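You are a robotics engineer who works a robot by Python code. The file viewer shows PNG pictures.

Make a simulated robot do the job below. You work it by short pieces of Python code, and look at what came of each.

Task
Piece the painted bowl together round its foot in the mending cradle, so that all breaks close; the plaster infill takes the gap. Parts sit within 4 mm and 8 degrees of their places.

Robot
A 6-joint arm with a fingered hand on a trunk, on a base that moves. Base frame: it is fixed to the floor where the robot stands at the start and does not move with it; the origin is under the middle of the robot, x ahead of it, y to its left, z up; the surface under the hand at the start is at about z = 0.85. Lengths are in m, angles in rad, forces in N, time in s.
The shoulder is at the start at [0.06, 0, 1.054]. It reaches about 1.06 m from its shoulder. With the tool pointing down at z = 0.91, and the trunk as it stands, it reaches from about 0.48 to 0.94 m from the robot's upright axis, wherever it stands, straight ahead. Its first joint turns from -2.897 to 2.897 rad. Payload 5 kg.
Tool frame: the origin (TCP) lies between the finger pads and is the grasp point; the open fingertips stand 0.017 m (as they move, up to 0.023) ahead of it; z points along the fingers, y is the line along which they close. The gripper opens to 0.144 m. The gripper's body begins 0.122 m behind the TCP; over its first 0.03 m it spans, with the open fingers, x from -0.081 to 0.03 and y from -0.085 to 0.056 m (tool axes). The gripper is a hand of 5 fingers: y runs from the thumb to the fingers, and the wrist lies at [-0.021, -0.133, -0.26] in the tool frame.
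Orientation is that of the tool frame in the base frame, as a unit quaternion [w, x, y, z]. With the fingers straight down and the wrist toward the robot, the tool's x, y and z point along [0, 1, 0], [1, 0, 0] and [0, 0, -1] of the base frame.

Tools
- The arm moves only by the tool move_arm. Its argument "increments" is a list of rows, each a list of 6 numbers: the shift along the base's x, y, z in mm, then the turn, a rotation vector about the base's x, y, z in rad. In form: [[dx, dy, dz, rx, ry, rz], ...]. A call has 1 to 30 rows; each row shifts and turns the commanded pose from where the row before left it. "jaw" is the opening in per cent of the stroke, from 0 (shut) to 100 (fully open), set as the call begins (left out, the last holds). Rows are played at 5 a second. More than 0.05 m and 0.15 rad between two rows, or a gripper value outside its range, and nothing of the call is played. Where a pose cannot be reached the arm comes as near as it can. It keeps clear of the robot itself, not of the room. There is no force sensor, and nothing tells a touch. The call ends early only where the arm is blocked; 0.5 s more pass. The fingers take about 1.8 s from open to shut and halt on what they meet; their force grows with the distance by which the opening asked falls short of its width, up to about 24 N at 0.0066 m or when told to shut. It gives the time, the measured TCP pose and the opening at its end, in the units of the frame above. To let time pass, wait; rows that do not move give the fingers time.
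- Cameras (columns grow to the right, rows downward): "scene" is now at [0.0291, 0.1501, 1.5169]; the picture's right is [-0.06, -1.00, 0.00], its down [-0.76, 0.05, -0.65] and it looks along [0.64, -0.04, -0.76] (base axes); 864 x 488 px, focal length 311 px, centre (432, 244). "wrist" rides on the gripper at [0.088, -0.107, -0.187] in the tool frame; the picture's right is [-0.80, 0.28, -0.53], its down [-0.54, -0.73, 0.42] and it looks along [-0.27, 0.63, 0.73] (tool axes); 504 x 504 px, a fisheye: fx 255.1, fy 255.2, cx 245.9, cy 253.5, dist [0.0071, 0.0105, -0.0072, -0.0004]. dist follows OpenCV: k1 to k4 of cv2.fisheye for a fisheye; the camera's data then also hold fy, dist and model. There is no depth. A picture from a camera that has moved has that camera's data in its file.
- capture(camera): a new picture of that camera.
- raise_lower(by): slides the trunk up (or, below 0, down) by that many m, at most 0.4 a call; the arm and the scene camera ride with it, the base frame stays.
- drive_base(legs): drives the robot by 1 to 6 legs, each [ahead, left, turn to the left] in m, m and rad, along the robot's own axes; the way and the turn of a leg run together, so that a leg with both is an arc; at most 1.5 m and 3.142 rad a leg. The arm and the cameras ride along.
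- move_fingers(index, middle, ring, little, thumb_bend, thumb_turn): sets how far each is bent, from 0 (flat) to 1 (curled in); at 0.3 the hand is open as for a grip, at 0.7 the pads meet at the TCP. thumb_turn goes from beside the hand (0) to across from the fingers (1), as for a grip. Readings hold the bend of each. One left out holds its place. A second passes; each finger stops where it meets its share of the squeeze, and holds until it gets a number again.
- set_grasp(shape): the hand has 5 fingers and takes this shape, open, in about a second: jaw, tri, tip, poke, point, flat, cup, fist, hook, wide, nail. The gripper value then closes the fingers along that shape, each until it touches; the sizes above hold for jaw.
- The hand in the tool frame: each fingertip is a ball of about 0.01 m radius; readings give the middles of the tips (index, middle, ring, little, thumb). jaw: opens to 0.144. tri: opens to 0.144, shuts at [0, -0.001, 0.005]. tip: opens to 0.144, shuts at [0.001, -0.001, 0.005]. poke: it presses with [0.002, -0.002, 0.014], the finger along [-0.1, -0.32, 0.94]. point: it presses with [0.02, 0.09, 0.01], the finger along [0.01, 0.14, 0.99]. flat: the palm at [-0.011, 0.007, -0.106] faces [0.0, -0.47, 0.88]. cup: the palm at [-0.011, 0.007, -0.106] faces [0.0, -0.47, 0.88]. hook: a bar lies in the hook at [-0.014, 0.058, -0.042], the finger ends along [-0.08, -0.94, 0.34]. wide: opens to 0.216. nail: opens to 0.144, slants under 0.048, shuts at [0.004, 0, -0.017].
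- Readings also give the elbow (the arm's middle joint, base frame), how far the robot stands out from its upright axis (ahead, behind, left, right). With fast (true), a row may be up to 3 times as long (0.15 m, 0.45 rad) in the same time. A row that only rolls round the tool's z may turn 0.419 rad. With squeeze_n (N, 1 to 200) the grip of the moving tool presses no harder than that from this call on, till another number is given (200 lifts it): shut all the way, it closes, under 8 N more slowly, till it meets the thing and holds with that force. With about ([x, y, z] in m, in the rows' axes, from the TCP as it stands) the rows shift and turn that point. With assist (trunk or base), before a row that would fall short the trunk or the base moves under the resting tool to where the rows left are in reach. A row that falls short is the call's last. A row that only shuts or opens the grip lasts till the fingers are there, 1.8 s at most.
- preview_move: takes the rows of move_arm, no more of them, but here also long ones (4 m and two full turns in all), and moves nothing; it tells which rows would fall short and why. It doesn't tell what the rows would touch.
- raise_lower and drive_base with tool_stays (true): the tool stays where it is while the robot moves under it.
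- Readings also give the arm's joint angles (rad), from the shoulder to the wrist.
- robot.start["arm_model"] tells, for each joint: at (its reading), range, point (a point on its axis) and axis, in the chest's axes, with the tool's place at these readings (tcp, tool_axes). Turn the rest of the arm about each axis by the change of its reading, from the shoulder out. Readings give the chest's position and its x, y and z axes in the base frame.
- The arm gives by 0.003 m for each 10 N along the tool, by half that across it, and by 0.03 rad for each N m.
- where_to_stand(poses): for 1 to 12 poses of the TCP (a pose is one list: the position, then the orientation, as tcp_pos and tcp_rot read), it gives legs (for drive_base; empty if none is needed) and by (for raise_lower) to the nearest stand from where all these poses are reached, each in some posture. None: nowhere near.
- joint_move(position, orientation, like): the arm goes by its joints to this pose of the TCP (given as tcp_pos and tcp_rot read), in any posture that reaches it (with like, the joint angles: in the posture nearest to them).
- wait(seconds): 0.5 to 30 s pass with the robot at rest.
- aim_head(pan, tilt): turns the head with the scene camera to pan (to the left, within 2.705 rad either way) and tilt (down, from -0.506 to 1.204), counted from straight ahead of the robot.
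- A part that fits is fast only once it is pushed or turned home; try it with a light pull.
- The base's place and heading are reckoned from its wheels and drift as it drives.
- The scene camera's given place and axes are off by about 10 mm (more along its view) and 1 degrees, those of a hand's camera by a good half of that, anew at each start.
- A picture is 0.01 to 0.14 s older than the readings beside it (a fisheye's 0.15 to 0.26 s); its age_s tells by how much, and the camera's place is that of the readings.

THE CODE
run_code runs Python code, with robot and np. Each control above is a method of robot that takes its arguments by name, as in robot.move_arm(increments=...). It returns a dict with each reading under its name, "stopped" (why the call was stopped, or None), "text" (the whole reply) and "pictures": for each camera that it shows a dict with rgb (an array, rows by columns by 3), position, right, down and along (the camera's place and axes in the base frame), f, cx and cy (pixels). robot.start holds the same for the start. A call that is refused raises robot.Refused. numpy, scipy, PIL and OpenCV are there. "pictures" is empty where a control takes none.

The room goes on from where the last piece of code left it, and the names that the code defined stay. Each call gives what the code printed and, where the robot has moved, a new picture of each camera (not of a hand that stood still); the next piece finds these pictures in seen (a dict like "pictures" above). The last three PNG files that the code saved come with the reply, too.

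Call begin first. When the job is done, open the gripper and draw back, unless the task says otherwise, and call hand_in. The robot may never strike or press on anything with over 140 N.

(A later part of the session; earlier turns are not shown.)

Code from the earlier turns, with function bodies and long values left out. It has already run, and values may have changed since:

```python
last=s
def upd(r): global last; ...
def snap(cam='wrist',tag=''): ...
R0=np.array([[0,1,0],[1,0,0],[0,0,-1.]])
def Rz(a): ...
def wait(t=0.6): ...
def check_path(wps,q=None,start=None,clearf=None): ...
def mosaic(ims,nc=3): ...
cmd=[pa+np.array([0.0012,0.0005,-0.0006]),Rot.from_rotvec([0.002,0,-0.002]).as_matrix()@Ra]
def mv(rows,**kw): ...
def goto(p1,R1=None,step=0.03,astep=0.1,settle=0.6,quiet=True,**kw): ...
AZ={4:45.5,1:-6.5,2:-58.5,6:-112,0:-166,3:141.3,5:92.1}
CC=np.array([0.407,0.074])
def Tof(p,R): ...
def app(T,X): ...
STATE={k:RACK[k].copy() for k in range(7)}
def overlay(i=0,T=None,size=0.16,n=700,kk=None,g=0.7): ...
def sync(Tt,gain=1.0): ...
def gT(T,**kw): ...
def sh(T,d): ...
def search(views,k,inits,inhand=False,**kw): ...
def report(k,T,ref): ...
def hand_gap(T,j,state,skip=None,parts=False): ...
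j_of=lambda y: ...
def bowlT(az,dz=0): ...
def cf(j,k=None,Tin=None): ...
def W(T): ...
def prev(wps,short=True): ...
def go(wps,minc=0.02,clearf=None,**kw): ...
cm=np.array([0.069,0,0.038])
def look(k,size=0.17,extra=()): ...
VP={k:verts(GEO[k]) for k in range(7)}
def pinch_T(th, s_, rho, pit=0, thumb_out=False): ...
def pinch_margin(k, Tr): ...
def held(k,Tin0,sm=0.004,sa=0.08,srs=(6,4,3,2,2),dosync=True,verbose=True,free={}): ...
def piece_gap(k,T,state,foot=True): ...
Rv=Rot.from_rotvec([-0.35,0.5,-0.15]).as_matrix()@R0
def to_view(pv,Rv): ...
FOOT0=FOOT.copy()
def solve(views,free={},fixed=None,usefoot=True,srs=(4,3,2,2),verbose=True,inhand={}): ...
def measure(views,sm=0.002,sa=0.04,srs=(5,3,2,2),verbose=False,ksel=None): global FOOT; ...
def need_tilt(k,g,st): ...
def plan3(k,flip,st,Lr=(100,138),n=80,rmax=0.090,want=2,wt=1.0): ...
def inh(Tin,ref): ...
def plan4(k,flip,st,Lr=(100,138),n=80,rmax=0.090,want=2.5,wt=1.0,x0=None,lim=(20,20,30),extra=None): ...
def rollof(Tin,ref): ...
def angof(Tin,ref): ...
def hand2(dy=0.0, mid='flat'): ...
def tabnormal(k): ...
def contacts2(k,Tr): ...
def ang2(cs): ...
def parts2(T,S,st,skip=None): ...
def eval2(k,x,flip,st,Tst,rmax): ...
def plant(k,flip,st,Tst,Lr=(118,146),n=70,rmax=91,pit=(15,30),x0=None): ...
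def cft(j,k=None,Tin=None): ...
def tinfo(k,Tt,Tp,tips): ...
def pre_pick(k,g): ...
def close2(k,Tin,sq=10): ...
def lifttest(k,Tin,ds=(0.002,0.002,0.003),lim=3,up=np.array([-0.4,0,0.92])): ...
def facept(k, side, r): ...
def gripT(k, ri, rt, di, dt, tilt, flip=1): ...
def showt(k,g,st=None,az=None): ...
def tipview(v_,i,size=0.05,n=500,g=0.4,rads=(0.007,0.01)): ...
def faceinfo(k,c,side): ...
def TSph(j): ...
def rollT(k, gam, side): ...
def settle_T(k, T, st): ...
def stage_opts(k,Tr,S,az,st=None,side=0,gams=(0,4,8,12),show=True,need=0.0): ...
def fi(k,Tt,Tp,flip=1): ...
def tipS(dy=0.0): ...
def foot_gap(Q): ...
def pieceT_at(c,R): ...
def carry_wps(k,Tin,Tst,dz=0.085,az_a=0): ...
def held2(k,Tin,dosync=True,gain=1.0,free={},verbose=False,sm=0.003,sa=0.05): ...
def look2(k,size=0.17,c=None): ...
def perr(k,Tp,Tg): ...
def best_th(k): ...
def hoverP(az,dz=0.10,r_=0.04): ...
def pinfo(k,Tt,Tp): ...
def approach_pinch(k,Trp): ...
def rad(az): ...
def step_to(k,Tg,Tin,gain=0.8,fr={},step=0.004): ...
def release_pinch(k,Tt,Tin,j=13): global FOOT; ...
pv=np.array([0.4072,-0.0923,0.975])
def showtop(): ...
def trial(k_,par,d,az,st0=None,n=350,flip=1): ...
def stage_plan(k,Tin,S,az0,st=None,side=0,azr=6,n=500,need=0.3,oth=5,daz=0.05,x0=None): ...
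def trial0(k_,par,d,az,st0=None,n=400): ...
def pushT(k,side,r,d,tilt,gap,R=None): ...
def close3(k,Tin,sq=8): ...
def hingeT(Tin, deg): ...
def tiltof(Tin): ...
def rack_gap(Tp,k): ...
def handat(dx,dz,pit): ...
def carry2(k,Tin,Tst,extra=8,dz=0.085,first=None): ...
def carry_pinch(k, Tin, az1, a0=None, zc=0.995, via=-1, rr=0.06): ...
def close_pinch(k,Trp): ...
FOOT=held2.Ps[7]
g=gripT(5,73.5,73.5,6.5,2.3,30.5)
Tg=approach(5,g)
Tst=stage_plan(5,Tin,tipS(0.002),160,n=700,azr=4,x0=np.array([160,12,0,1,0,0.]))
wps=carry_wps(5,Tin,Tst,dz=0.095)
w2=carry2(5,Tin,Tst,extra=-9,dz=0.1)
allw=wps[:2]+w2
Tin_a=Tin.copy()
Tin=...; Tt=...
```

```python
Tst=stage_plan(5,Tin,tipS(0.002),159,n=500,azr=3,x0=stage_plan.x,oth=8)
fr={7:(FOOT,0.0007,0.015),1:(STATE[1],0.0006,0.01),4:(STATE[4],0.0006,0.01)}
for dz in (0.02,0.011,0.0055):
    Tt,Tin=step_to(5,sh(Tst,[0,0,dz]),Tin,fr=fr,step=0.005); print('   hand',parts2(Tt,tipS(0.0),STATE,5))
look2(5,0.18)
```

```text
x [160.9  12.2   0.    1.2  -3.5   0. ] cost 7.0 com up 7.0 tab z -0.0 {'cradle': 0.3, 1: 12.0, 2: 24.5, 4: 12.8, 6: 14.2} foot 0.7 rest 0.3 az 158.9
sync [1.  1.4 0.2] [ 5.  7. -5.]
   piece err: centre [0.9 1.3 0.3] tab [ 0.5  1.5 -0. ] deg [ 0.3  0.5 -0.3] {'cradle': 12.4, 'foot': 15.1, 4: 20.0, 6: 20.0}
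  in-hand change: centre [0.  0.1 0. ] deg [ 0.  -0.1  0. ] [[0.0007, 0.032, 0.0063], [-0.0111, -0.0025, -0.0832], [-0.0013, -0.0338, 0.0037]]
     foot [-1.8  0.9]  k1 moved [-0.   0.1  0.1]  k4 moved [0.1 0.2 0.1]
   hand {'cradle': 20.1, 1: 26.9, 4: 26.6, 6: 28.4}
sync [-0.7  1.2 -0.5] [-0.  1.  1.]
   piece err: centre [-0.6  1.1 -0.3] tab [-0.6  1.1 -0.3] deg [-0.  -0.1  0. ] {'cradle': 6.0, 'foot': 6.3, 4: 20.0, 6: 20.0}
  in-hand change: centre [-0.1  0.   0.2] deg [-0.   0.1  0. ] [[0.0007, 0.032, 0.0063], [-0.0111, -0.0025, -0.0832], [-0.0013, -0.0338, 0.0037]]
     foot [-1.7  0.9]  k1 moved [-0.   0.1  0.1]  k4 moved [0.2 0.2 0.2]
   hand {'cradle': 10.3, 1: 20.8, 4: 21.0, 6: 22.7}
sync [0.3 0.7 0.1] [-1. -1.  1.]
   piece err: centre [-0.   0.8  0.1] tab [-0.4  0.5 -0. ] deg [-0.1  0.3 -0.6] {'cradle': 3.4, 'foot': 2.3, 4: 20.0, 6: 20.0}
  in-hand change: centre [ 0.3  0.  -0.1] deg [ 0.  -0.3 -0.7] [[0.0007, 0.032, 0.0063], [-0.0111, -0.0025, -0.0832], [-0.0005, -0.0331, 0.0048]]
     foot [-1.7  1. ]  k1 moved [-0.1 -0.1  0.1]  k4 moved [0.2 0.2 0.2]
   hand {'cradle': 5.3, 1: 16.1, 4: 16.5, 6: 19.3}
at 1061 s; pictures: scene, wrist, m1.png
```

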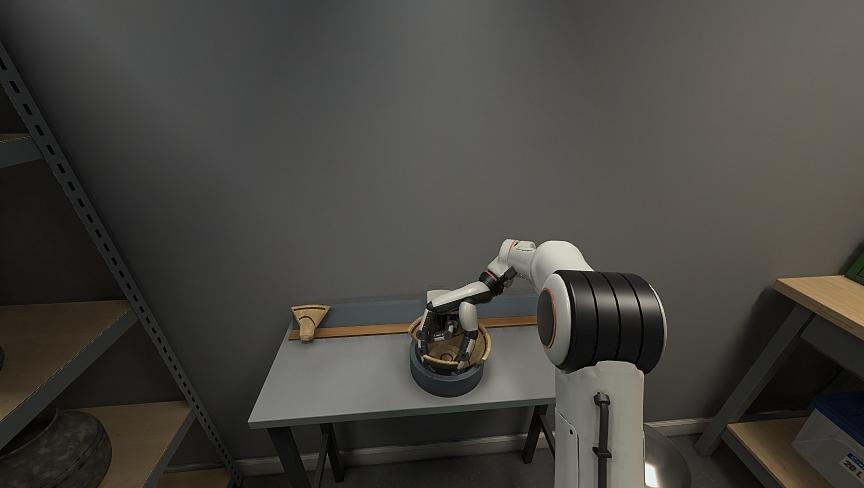

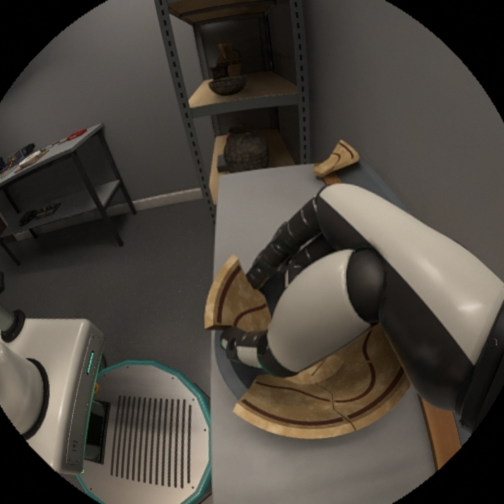

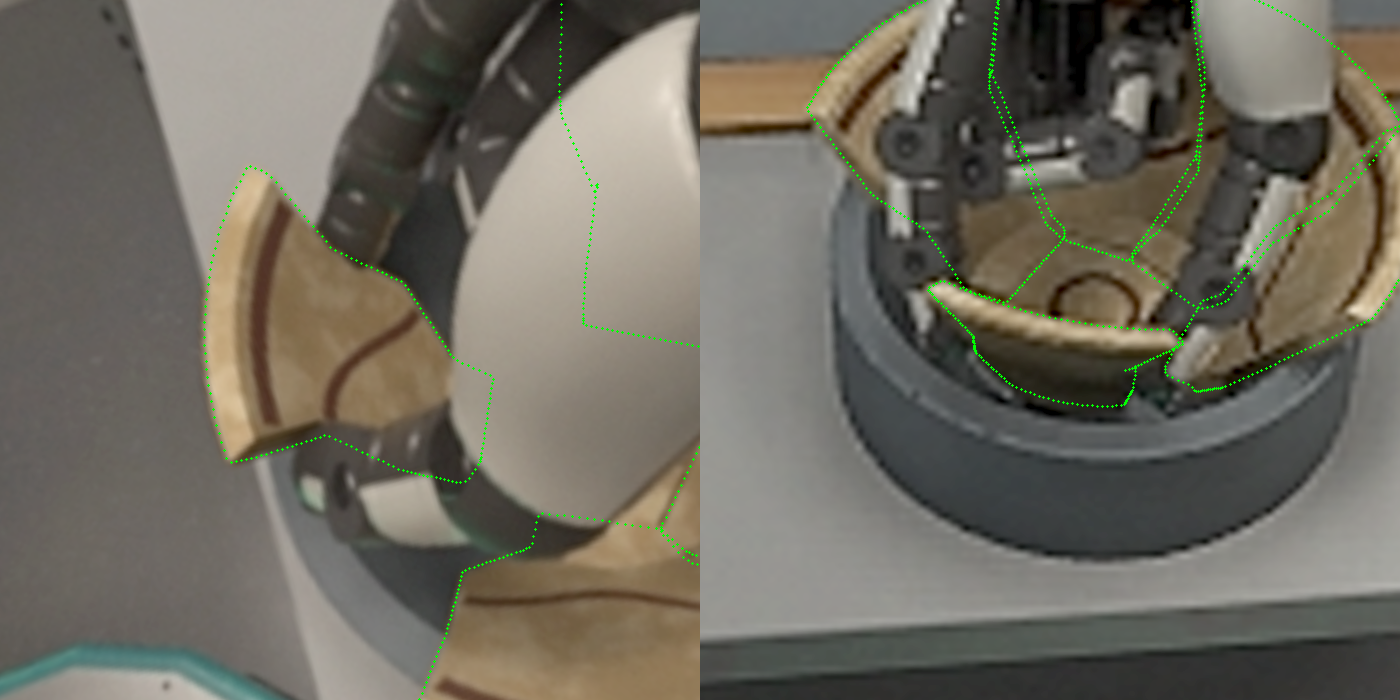

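```python
for dz in (0.0025,0.0):
    Tt,Tin=step_to(5,sh(Tst,[0,0,dz]),Tin,fr=fr,step=0.002); print('   hand',parts2(Tt,tipS(0.0),STATE,5),'minz %.1f'%((app(Tt@Tin,VP[5])[:,2].min()-0.8702)*1000))
```

```text
sync [-0.2  0.4 -0.1] [-2. -2. -2.]
   piece err: centre [-0.2  0.3  0. ] tab [-0.3 -0.   0.1] deg [-0.3 -0.  -0.3] {'cradle': 1.8, 'foot': 1.5, 4: 20.0, 6: 20.0}
  in-hand change: centre [0.1 0.  0.1] deg [ 0.2 -0.  -0.2] [[0.0007, 0.032, 0.0063], [-0.0111, -0.0025, -0.0832], [-0.0005, -0.0331, 0.0048]]
     foot [-1.6  0.9]  k1 moved [-0.1 -0.1  0. ]  k4 moved [0.2 0.1 0.2]
   hand {'cradle': 2.5, 1: 14.5, 4: 14.8, 6: 16.9} minz 2.6
sync [-0.3  0.6  0.3] [ 2. -0. -4.]
   piece err: centre [-0.2  0.  -0.1] tab [0.  0.  0.1] deg [ 0.  -0.3 -0.1] {'cradle': 0.0, 'foot': 0.8, 4: 20.0, 6: 19.8}
  in-hand change: centre [-0.4  0.5 -0.3] deg [-0.   0.3  0.1] [[-0.0001, 0.0323, 0.0044], [-0.0111, -0.0025, -0.0832], [-0.0005, -0.0331, 0.0048]]
     foot [-1.6  0.9]  k1 moved [-0.1 -0.  -0.1]  k4 moved [0.2 0.1 0.2]
   hand {'cradle': 0.4, 1: 12.8, 4: 13.1, 6: 15.1} minz 0.0
at 1064 s; pictures: scene, wrist
```

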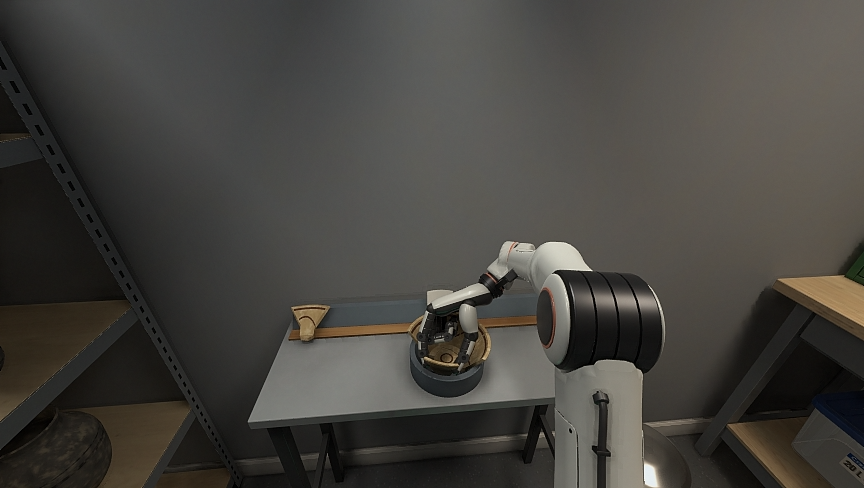

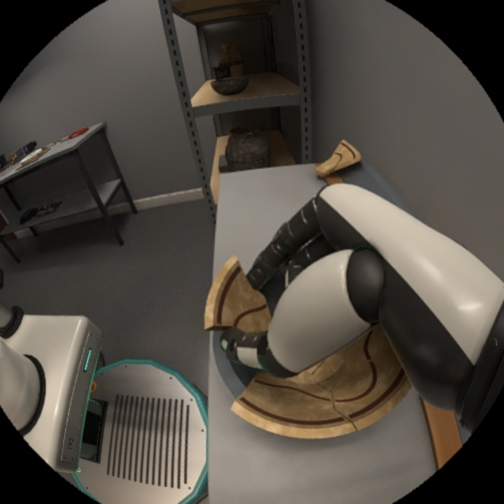

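```python
def release_side(k,Tst,dj=7):
    global FOOT
    f_=np.array(last['fingertips']); jc=float(j_of((f_[0,1]-f_[4,1])/2-0.0007)); print(jc)
    mv([[0]*6]*3,jaw=jc+dj); wait(1.0)
    c_=app(Tst,cm); a0=np.degrees(np.arctan2(c_[1]-CC[1],c_[0]-CC[0]))
    v=snap(); vs=snap('scene'); Pn=search([v,vs],k,[Tst,bowlT(a0),bowlT(a0+3),bowlT(a0-3)]); Tl,Ps=solve([v,vs],free={k:(Pn,0.002,0.03),7:(FOOT,0.001,0.02)},verbose=False); sync(Tl[0])
    c_=app(Ps[k],cm); azc=np.degrees(np.arctan2(c_[1]-CC[1],c_[0]-CC[0])); print(azc); report(k,Ps[k],bowlT(azc)); STATE[k]=Ps[k]; FOOT=Ps[7]; print(parts2(Tl[0],tipS(0),STATE),((FOOT[:2,3]-FOOT0[:2,3])*1000).round(1)); look2(k,0.18)
    T0=Tof(*cmd); S=tipS(0.0)
    for nm,dirn in (('back',-cmd[1][:,2]),('mix',(np.array([0,0,1.])-cmd[1][:,2])/np.linalg.norm(np.array([0,0,1.])-cmd[1][:,2])),('up',np.array([0,0,1.]))):
        print(nm,[parts2(sh(T0,dirn*d),S,STATE) for d in (0.004,0.008,0.015,0.03,0.05)])
release_side(5,Tst)
```

```text
30.35211267605634
score 173
sync [ 0.6 -0.2  0.5] [-0.  2.  2.]
159.9723249078136
k 5 heel shift [-0.9 -0.6  0.3] turn deg [-0.2  0.6  1.2] rim [0.3129 0.1075 0.939 ] minz 0.8705
{'cradle': 0.3, 1: 12.4, 4: 12.7, 5: 4.2, 6: 12.9} [-1.3  0.7]
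back [{'cradle': 3.7, 1: 13.5, 4: 14.1, 5: 6.9, 6: 13.8}, {'cradle': 7.2, 1: 14.9, 4: 15.8, 5: 10.0, 6: 15.1}, {'cradle': 13.5, 1: 16.3, 4: 16.4, 5: 16.1, 6: 18.1}, {'cradle': 27.0, 1: 20.5, 4: 20.5, 5: 30.0, 6: 25.9}, {1: 25.1, 4: 25.1}]
mix [{'cradle': 4.2, 1: 14.6, 4: 15.1, 5: 6.6, 6: 14.6}, {'cradle': 8.1, 1: 17.3, 4: 17.8, 5: 9.4, 6: 16.5}, {'cradle': 14.9, 1: 21.0, 4: 20.8, 5: 13.9, 6: 20.1}, {'cradle': 29.6, 1: 29.3, 4: 29.3, 5: 24.2, 6: 28.8}, {}]
up [{'cradle': 4.3, 1: 15.5, 4: 15.8, 5: 6.0, 6: 15.3}, {'cradle': 8.3, 1: 18.9, 4: 19.1, 5: 7.8, 6: 17.6}, {'cradle': 15.3, 1: 25.0, 4: 24.6, 5: 9.4, 6: 21.8}, {'cradle': 30.0, 5: 15.6, 6: 30.9}, {5: 27.6}]
at 1066 s; pictures: scene, wrist, m1.png
```

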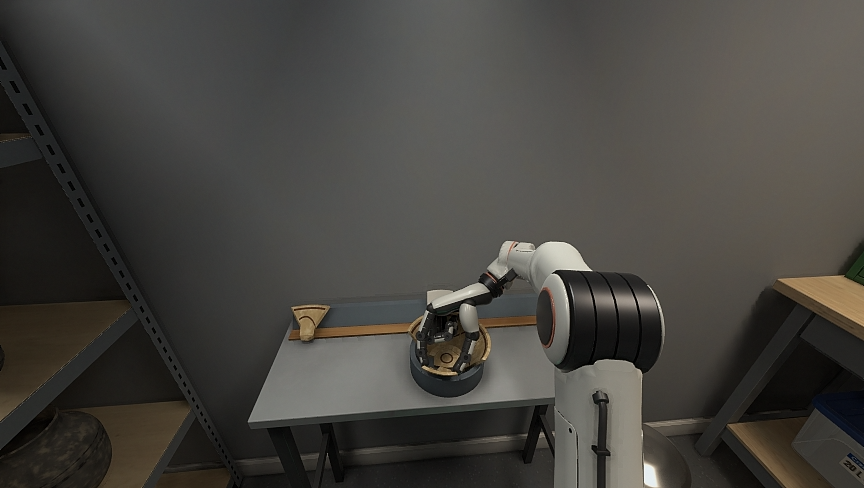

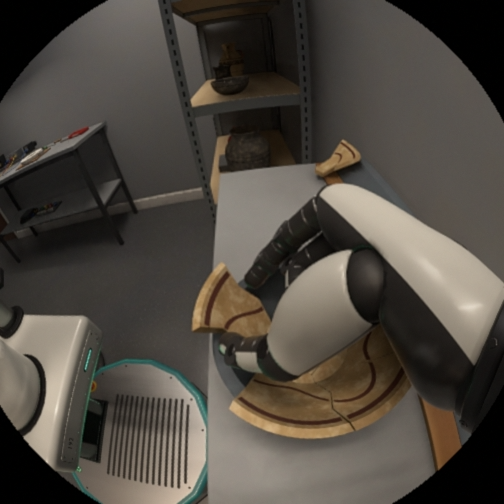

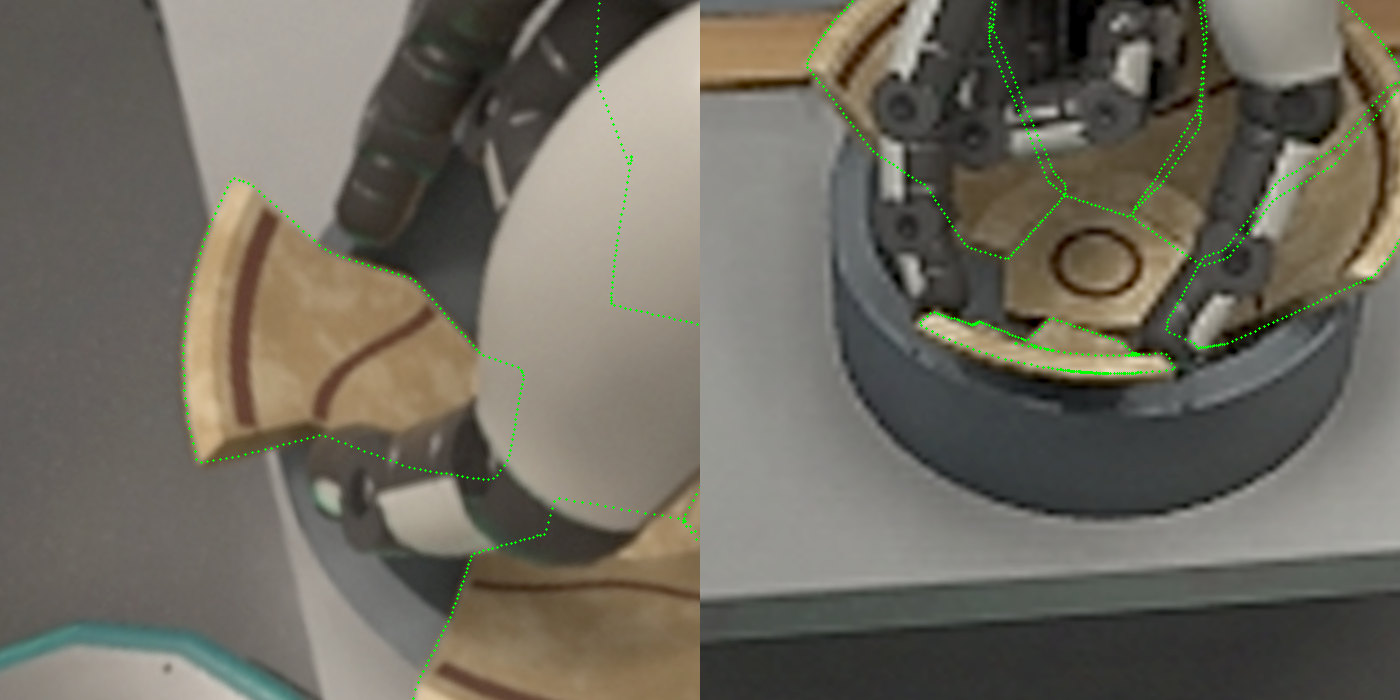

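```python
dirn=(np.array([0,0,1.])-cmd[1][:,2]); dirn/=np.linalg.norm(dirn)
p1=cmd[0]+dirn*0.05; p2=p1+[0,0,0.06]
Trp=pinch_T(1.5,15,0,0)@Tof([0,0.0007,0],np.eye(3)); Tg=STATE[5]@Trp; print(pinch_margin(5,Trp),hand_gap(Tg,14,STATE,None,True))
wps=[(p2+[0.02,0,0],Rz(75)@R0),hoverP(100,0.09),hoverP(130,0.07,0.07),W(sh(Tg,-Tg[:3,2]*0.04+[0,0,0.01]))]
t=prev([(p1,cmd[1]),(p2,cmd[1])]+wps+[W(Tg)]); print(t)
if t.startswith('every'):
    goto(p1,step=0.006,settle=0); goto(p2,step=0.02)
    upd(robot.set_grasp(shape='tri')); mv([[0]*6]*2,jaw=14,squeeze_n=200); wait(0.8)
    print(check_path(wps+[W(Tg)],start=cmd,clearf=cf(14)))
    go(wps,minc=0.012,clearf=cf(14))
    v=snap(); Tl,Ps=solve([v],free={5:(STATE[5],0.001,0.02)},verbose=True); sync(Tl[0]); print(last['joint angles'])
```

```text
10.634460223196557 {'cradle': 6.7, 5: 6.2}
every row is in reach
{'clear': 0.0062, 'ikerr': 0.0, 'jump': 0.11, 'm5': 1.42, 'q': array([-0.367 , -0.1535,  0.    ,  2.0719, -0.4225,  1.4201, -2.8726])}
obs [(0, 1, 124, 0.4), (0, 2, 123, 0.6), (0, 3, 52, 0.3), (0, 4, 120, 0.4), (0, 6, 122, 0.5), (0, 7, 45, 0.4), (0, 5, 92, 0.5), (0, -1, 30, 0.3)]
cam corr [[-0.8, 1.0, -1.2, 0.9, 3.0, 3.8]]
piece 5 shift mm [0.4 0.1 0.2] turn deg [ 0.2  0.2 -0.4] sd [0.3 0.2 0.9 0.4 0.2 0.3]
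sync [-0.4 -1.  -0.2] [0. 8. 5.]
[-0.403, -0.23, 0.0, 2.037, -0.476, 1.569, -2.899]
at 1083 s; pictures: scene, wrist
```

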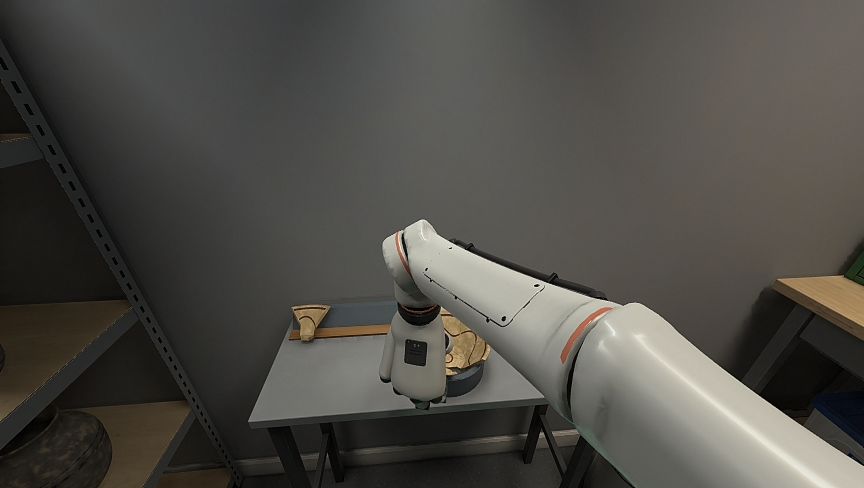

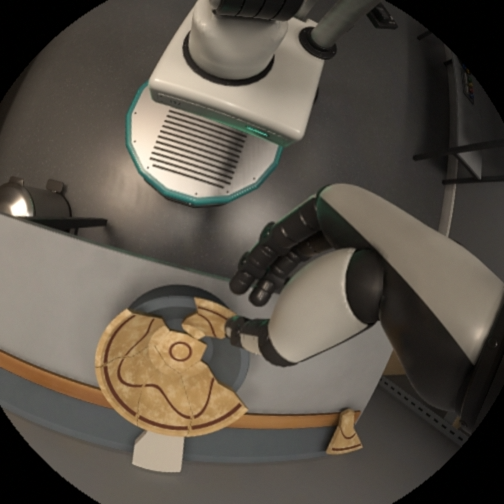

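```python
Tin=approach_pinch(5,Trp)
Tt,Tin=close_pinch(5,Trp)
Tin_a=Tin.copy()
for d in (0.003,0.005,0.009):
    goto(cmd[0]+[0,0,d]+rad(160)*0.0005,step=0.003); Tt,Tin=held(5,Tin,dosync=False,verbose=False,sm=0.0008,sa=0.04,free={7:(FOOT,0.001,0.02)}); inh(Tin,Tin_a); print(piece_gap(5,Tt@Tin,STATE), ((solve.Tw[0][7][:2,3]-FOOT0[:2,3])*1000).round(1))
sync(Tt)
wps=[W(sh(bowlT(a_,0.017),rad(a_)*0.003)@np.linalg.inv(Tin)) for a_ in (158,145,130,115,104,97)]
print(check_path(wps,start=cmd,clearf=cf(3,5,Tin)),prev(wps))
mosaic([overlay(0,app(STATE[5],cm),0.16)],1).save('m1.png')
```

```text
sync [-0.4 -1.6 -0.9] [-2.  1. -4.]
sync [ 1.  -0.6  1.2] [-1.  1. -4.]
sync [-1.6  0.3  0.8] [-1.  0.  5.]
off (tool axes) [-0.1  0.4  0.6]
sync [ 0.   0.1 -0.7] [ 2. -4. -0.]
    ['idx gap 19.8 s 11.7', 'mid gap 19.5 s 12.9', 'th gap 17.8 s 11.0']
  in-hand change: centre [-1.5  0.7  0.2] deg [ 0.7 -1.7  0.4] [[0.0116, 0.011, 0.006], [-0.0114, 0.0096, 0.0056], [0.0002, -0.0146, 0.0041]]
k 5 heel shift [-1.  -0.2  0.3] turn deg [ 0.5 -1.6  0.5] rim [0.3157 0.1069 0.9408] minz 0.8705
  in-hand change: centre [-1.2  1.   0.6] deg [ 0.2 -1.8 -0. ] [[0.0122, 0.0095, 0.0054], [-0.0127, 0.0099, 0.0058], [0.0002, -0.0146, 0.0041]]
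    ['idx gap 10.6 s 11.9', 'mid gap 11.2 s 12.0', 'th gap 9.0 s 10.2']
k 5 heel shift [-0.8  0.   0.5] turn deg [ 0.  -1.6  0. ] rim [0.3155 0.1066 0.9411] minz 0.8708
0.0022 {'cradle': 0.6, 'foot': -0.6, 4: 20.0, 6: 17.0}
  in-hand change: centre [ 0.1  0.4 -0.1] deg [ 0.4 -0.6 -1.9] [[0.0121, 0.0104, 0.0055], [-0.0127, 0.0099, 0.0058], [0.0002, -0.0146, 0.0041]]
{'cradle': 2.8, 'foot': -0.5, 4: 20.0, 6: 16.8} [-0.9  0.5]
  in-hand change: centre [-0.1  0.3  0. ] deg [ 0.1 -0.7 -2.4] [[0.0121, 0.0104, 0.0055], [-0.0127, 0.0099, 0.0058], [0.0002, -0.0146, 0.0041]]
{'cradle': 5.2, 'foot': 2.5, 4: 20.0, 6: 17.1} [-0.9  0.5]
  in-hand change: centre [-0.   0.1  0.2] deg [-1.4 -0.6 -2. ] [[0.0121, 0.0104, 0.0055], [-0.0122, 0.0104, 0.0044], [0.0013, -0.0142, 0.0047]]
{'cradle': 9.8, 'foot': 11.2, 4: 20.0, 6: 20.0} [-0.9  0.4]
sync [ 1.3 -0.3 -0.8] [ 2. -4. -0.]
{'clear': 0.0044, 'ikerr': 0.0, 'jump': 0.14, 'm5': 1.46, 'q': array([-0.4498,  0.3031,  0.    ,  1.5095, -0.5401,  1.6323, -1.7826])} every row is in reach
at 1099 s; pictures: scene, wrist, m1.png
```

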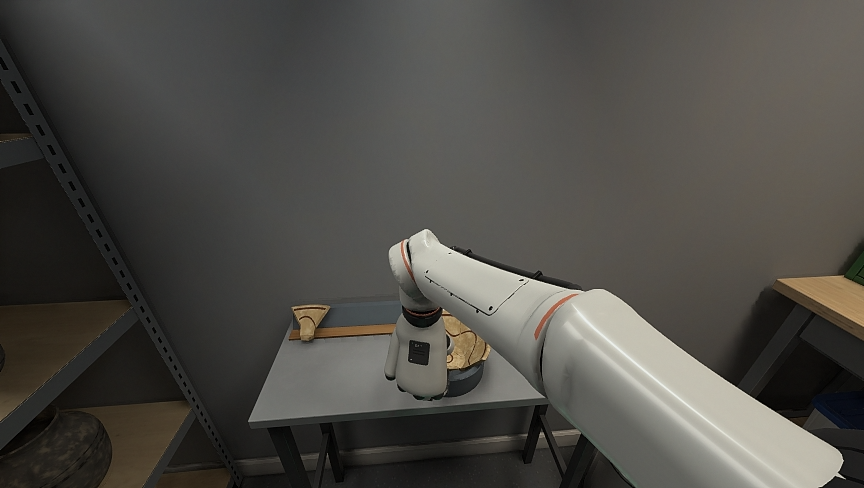

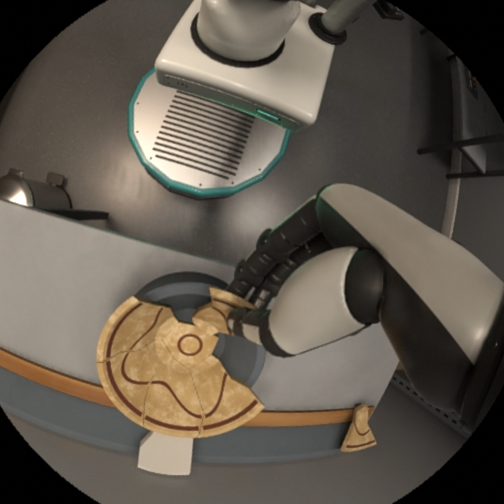

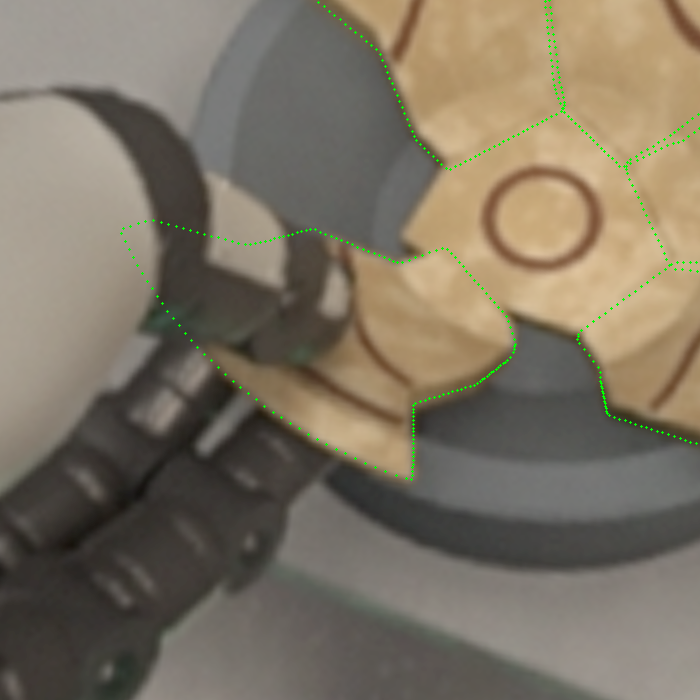

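```python
FOOT=solve.Tw[0][7]
wps=[W(sh(bowlT(a_,0.022),rad(a_)*0.003)@np.linalg.inv(Tin)) for a_ in (158,145,130,115,104)]
go(wps,minc=0.004,clearf=cf(3,5,Tin),step=0.008,astep=0.05)
Tt,Tin=held2(5,Tin,sm=0.0015); inh(Tin,Tin_a); pinfo(5,Tt,Tt@Tin)
for azo,dz,ro in ((3,0.012,0.0025),(2.6,0.0075,0.0025),(2.4,0.0048,0.0025),(2,0.003,0.0017),(1.5,0.0016,0.0009),(0.8,0.0007,0.0003),(0,0,0)):
    az=AZ[5]+azo; print(azo,dz,ro,piece_gap(5,sh(bowlT(az,dz),rad(az)*ro),STATE))
fr={4:(STATE[4],0.0007,0.01),7:(FOOT,0.0007,0.015)}
for azo,dz,ro in ((4.5,0.018,0.0028),(3.2,0.011,0.0028),(2.8,0.0075,0.0028),(2.6,0.0052,0.0027)):
    az=AZ[5]+azo; Tt,Tin=step_to(5,sh(bowlT(az,dz),rad(az)*ro),Tin,fr=fr,step=0.005)
look2(5,0.18)
```

```text
sync [ 1.4 -0.6 -0.4] [0. 7. 6.]
  in-hand change: centre [0.2 0.4 0.6] deg [-1.8 -1.3 -1.9] [[0.0121, 0.0104, 0.0055], [-0.0127, 0.0084, 0.0054], [0.0013, -0.0142, 0.0047]]
    ['idx gap 11.6 s 12.9', 'mid gap 11.0 s 12.6', 'th gap 7.9 s 11.2']
3 0.012 0.0025 {'cradle': 5.4, 'foot': 7.2, 1: 20.0, 4: 2.4}
2.6 0.0075 0.0025 {'cradle': 2.7, 'foot': 3.0, 1: 20.0, 4: 1.9}
2.4 0.0048 0.0025 {'cradle': 1.0, 'foot': 1.7, 1: 20.0, 4: 1.7}
2 0.003 0.0017 {'cradle': 0.5, 'foot': 1.1, 1: 20.0, 4: 1.2}
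1.5 0.0016 0.0009 {'cradle': 0.3, 'foot': 0.5, 1: 20.0, 4: 0.5}
0.8 0.0007 0.0003 {'cradle': 0.2, 'foot': 0.2, 1: 20.0, 4: -0.2}
0 0 0 {'cradle': 0.0, 'foot': 0.0, 1: 20.0, 4: -0.7}
sync [-1.5  0.6  0.3] [ 1. -2. -1.]
   piece err: centre [-1.4  0.5  0.1] tab [-1.4  0.6  0. ] deg [ 0.  -0.2 -0.1] {'cradle': 8.1, 'foot': 13.2, 1: 20.0, 4: 5.5}
  in-hand change: centre [-0.1 -0.  -0.2] deg [-0.1  0.  -0.1] [[0.0121, 0.0104, 0.0055], [-0.0127, 0.0084, 0.0054], [0.0013, -0.0142, 0.0047]]
  k4 moved [-0.1  0.3 -0.3]     foot [-1.1  0.4]
sync [ 1.1 -0.5 -0.5] [-1. -1. -3.]
   piece err: centre [ 1.3 -0.6 -1. ] tab [ 1.3 -0.7 -0.9] deg [-0.1 -0.2 -0.1] {'cradle': 4.5, 'foot': 5.2, 1: 20.0, 4: 1.4}
  in-hand change: centre [-0.1 -0.2 -0.5] deg [-0.1  0.1  0. ] [[0.0121, 0.0104, 0.0055], [-0.0127, 0.0084, 0.0054], [0.0013, -0.0142, 0.0047]]
  k4 moved [-0.1  0.3 -0.3]     foot [-1.1  0.4]
sync [0.2 0.1 0. ] [-4. -2. -4.]
   piece err: centre [0.  0.1 0.6] tab [-0.2 -0.1  0.8] deg [-0.3  0.1 -0.2] {'cradle': 2.8, 'foot': 3.8, 1: 20.0, 4: 2.2}
  in-hand change: centre [0.1 0.1 0.5] deg [0.2 0.1 0. ] [[0.0121, 0.0104, 0.0055], [-0.0127, 0.0084, 0.0054], [0.0013, -0.0142, 0.0047]]
  k4 moved [-0.1  0.3 -0.4]     foot [-1.1  0.4]
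sync [ 0.1 -0.3 -0.3] [4. 2. 1.]
   piece err: centre [-0.  -0.1 -0.3] tab [ 0.1 -0.1 -0.3] deg [-0.   0.3  0.5] {'cradle': 0.9, 'foot': 1.6, 1: 20.0, 4: 1.9}
  in-hand change: centre [0.1 0.1 0. ] deg [0.2 0.2 0.4] [[0.0121, 0.0104, 0.0055], [-0.0127, 0.0084, 0.0054], [0.0013, -0.0142, 0.0047]]
  k4 moved [-0.1  0.3 -0.3]     foot [-1.1  0.4]
at 1111 s; pictures: scene, wrist, m1.png
```

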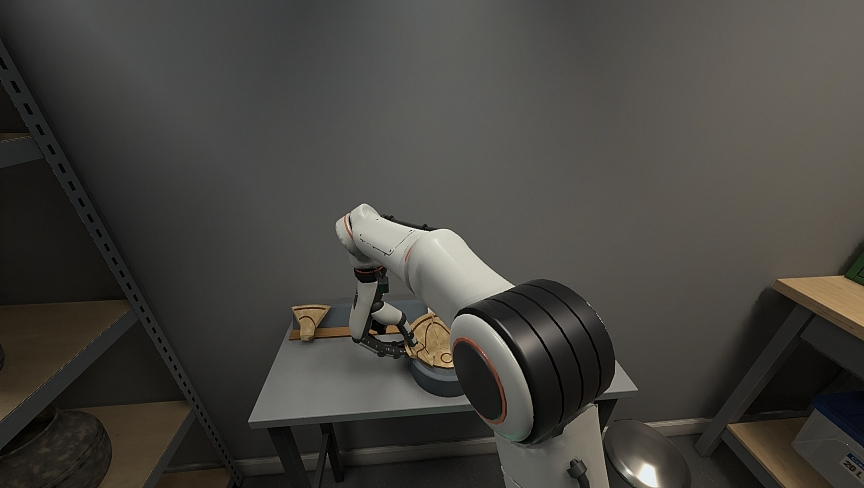

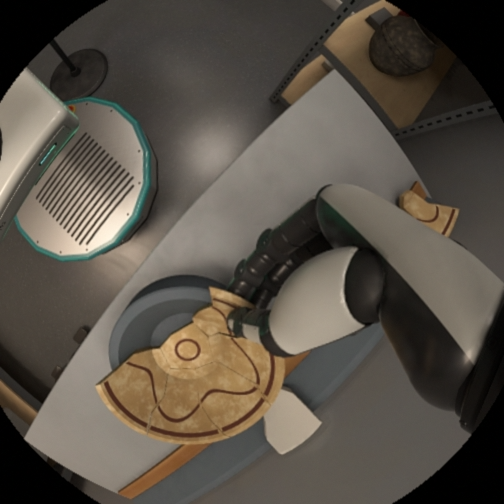

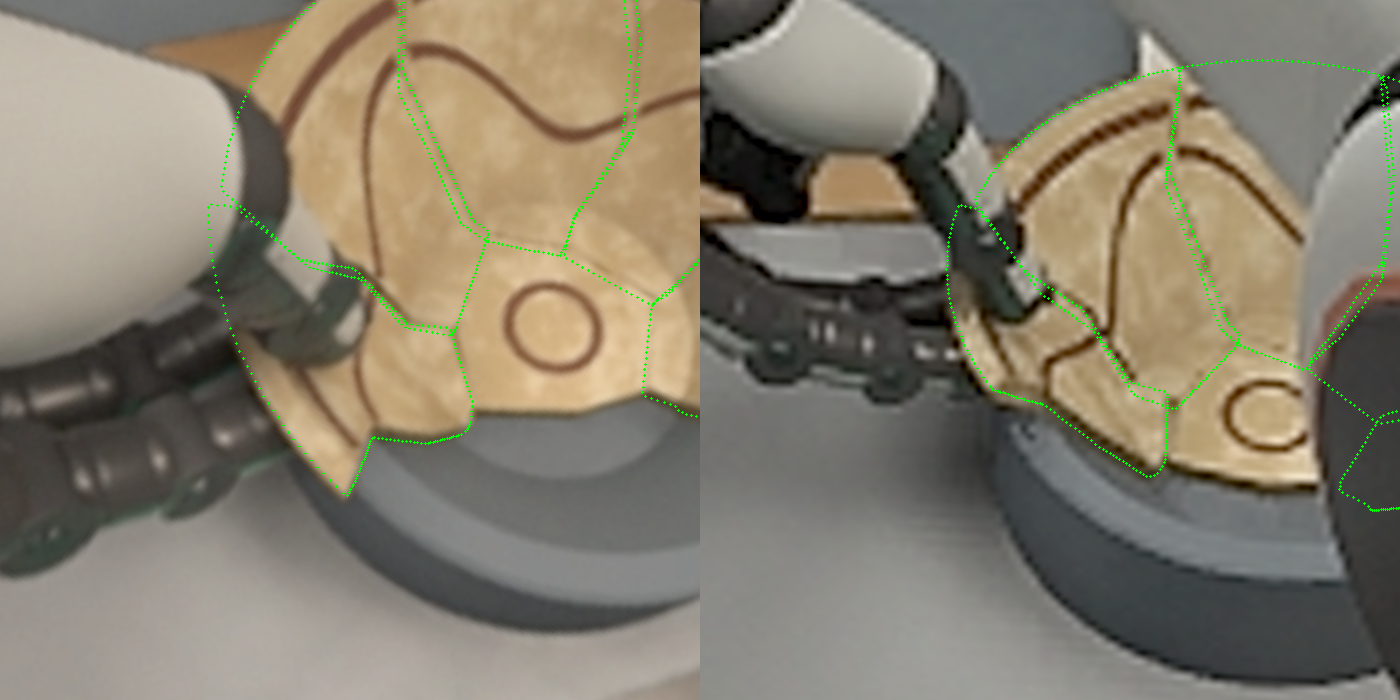

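```python
fr={4:(STATE[4],0.001,0.015),7:(FOOT,0.001,0.02)}
for azo,dz,ro in ((2.1,0.0032,0.0018),(1.5,0.0018,0.001),(0.8,0.0008,0.0004),(0.2,0.0005,0.0002)):
    az=AZ[5]+azo; Tt,Tin=step_to(5,sh(bowlT(az,dz),rad(az)*ro),Tin,fr=fr,step=0.003)
look2(5,0.16)
```

```text
sync [-0.5  0.5 -0. ] [-2. -2.  3.]
   piece err: centre [-0.2  0.2  0.3] tab [-0.1 -0.5  1. ] deg [-1.   0.1  0.2] {'cradle': 0.6, 'foot': 0.6, 1: 20.0, 4: 1.2}
  in-hand change: centre [-0.4 -0.1  0.3] deg [0.3 0.9 0. ] [[0.0121, 0.0104, 0.0055], [-0.0127, 0.0084, 0.0054], [0.0013, -0.0142, 0.0047]]
  k4 moved [-0.   0.2 -0.4]     foot [-1.1  0.4]
sync [ 0.3 -0.4  0.6] [-1.  2. -3.]
   piece err: centre [ 0.1 -0.2  0.5] tab [-0.1  0.3  0. ] deg [ 0.8 -0.2 -0.5] {'cradle': 0.2, 'foot': 1.0, 1: 20.0, 4: 0.7}
  in-hand change: centre [ 0.2  0.1 -0.1] deg [-0.4 -0.8 -0.3] [[0.0121, 0.0104, 0.0055], [-0.0127, 0.0084, 0.0054], [0.0013, -0.0142, 0.0047]]
  k4 moved [-0.1  0.3 -0.4]     foot [-1.1  0.4]
sync [ 0.  -0.4  0.2] [ 5. -3.  3.]
   piece err: centre [ 0.2 -0.5 -0.1] tab [-0.1 -0.4 -0.2] deg [0.2 0.5 0.1] {'cradle': 0.3, 'foot': -0.1, 1: 20.0, 4: -0.3}
  in-hand change: centre [-0.2  0.  -0.2] deg [ 0.6  0.1 -0.1] [[0.0121, 0.0104, 0.0055], [-0.0136, 0.0093, 0.0054], [0.0013, -0.0142, 0.0047]]
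  k4 moved [-0.2  0.3 -0.3]     foot [-1.2  0.2]
sync [0.6 0.3 0.6] [ 2.  1. -2.]
   piece err: centre [ 0.6 -0.2  0.1] tab [ 0.3 -0.5  0.3] deg [-0.4  0.2 -0.2] {'cradle': 0.3, 'foot': -0.2, 1: 20.0, 4: -1.0}
  in-hand change: centre [-0.5 -0.1 -0.5] deg [ 0.2  0.5 -0.1] [[0.0124, 0.0094, 0.0051], [-0.0136, 0.0093, 0.0054], [0.0013, -0.0142, 0.0047]]
  k4 moved [-0.1  0.3 -0.6]     foot [-1.2  0.2]
at 1116 s; pictures: scene, wrist, m1.png
```

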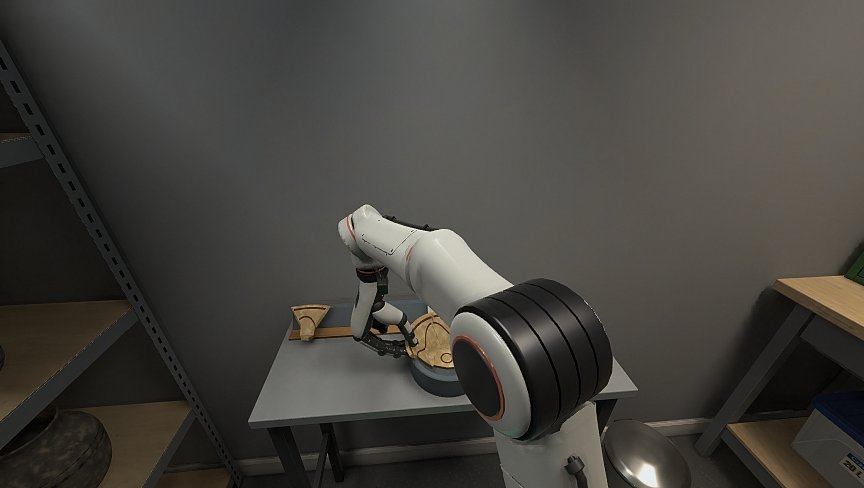

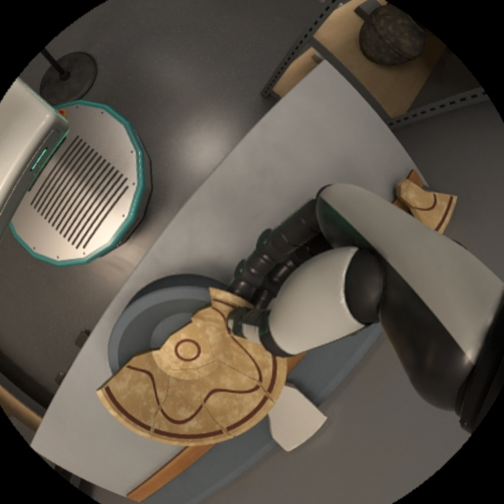

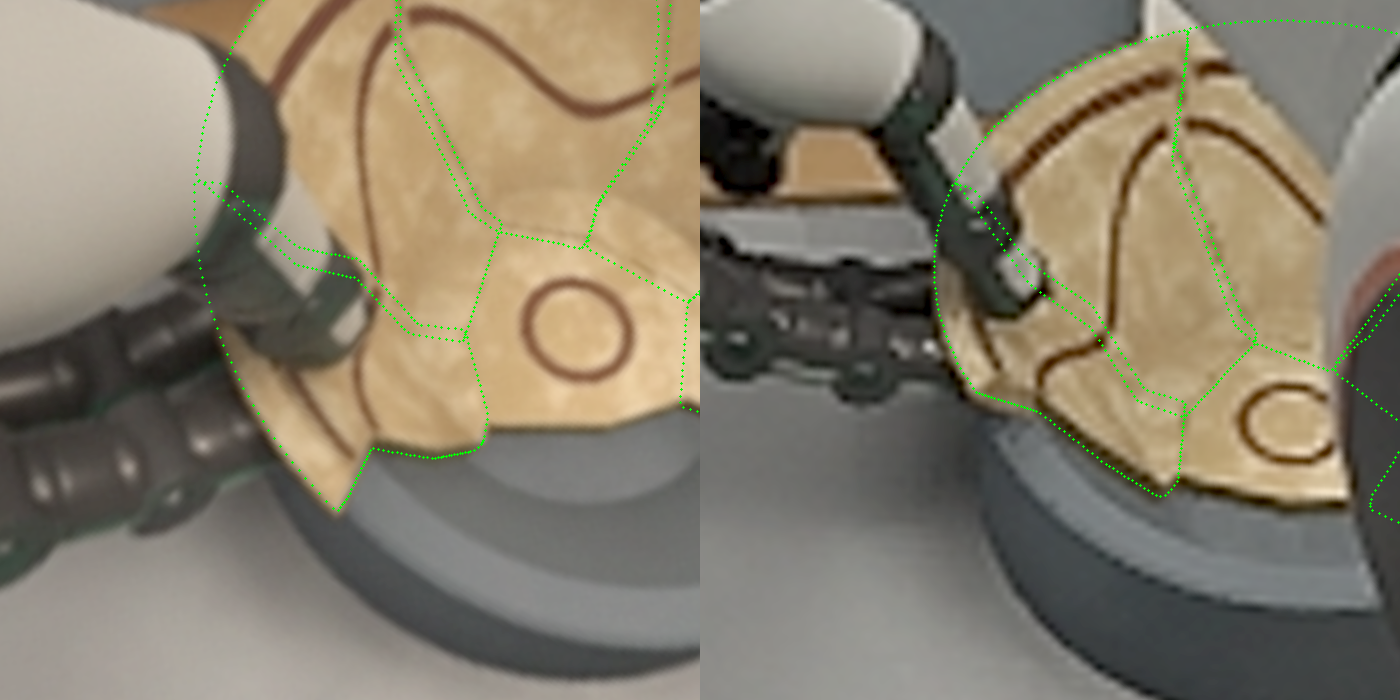

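```python
fr={4:(STATE[4],0.001,0.015),7:(FOOT,0.001,0.02),1:(STATE[1],0.001,0.015)}
az=AZ[5]-0.5; Tt,Tin=step_to(5,sh(bowlT(az,0.0006),rad(az)*0.0003),Tin,fr=fr,step=0.003)
release_pinch(5,Tt,Tin)
to_view(pv,Rv); v=snap(); vs=snap('scene'); Tl=measure([v,vs]); sync(Tl[0]); showtop()
```

```text
sync [-0.6  0.1 -0.4] [-9.  4.  1.]
   piece err: centre [-1.   0.   0.5] tab [-1.2 -0.2  0.7] deg [-0.2  0.6  0.4] {'cradle': 0.4, 'foot': 0.1, 1: 20.0, 4: 0.1}
  in-hand change: centre [0.1 0.3 0.7] deg [ 0.4 -0.3  0.4] [[0.0124, 0.0094, 0.0051], [-0.0136, 0.0093, 0.0054], [0.0013, -0.0142, 0.0047]]
  k4 moved [-0.3  0.5 -0.5]     foot [-1.2  0.2]  k1 moved [ 0.   0.2 -0. ]
    ['idx gap 21.0 s 12.0', 'mid gap 22.7 s 12.7', 'th gap 13.6 s 9.7']
k 5 heel shift [ 0.1 -0.2 -0.2] turn deg [-0.1 -0.8 -0.2] rim [0.4036 0.1735 0.9409] minz 0.871
foot off mm [-1.   0.4] deg 0.6
 k 1 centre [-0.9 -0.  -0.4] heel [-1.5  0.  -0.1] rim [-0.5 -0.1 -0.9] deg [ 0.   0.8 -0.2] max vertex 1.5
 k 4 centre [-0.7  0.1  0.6] heel [-0.5  0.3  0.5] rim [-0.9  0.   0.8] deg [ 0.2 -0.3 -0. ] max vertex 1.2
 k 2 centre [-0.8 -0.5 -0.3] heel [-1.4 -0.6  0. ] rim [-0.3 -0.5 -0.8] deg [-0.   0.9 -0. ] max vertex 1.5
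 k 6 centre [-0.1 -0.5 -0.1] heel [-0.1 -0.7 -0.1] rim [-0.1 -0.4 -0.1] deg [-0.3 -0.  -0. ] max vertex 0.8
 k 5 centre [-0.3 -0.4  0.3] heel [-0.3 -0.1  0.3] rim [-0.2 -0.7  0.2] deg [ 0.2  0.1 -0.5] max vertex 0.8
sync [-0.8 -2.5  1.2] [-7.  2. -6.]
at 1129 s; pictures: scene, wrist, m1.png
```

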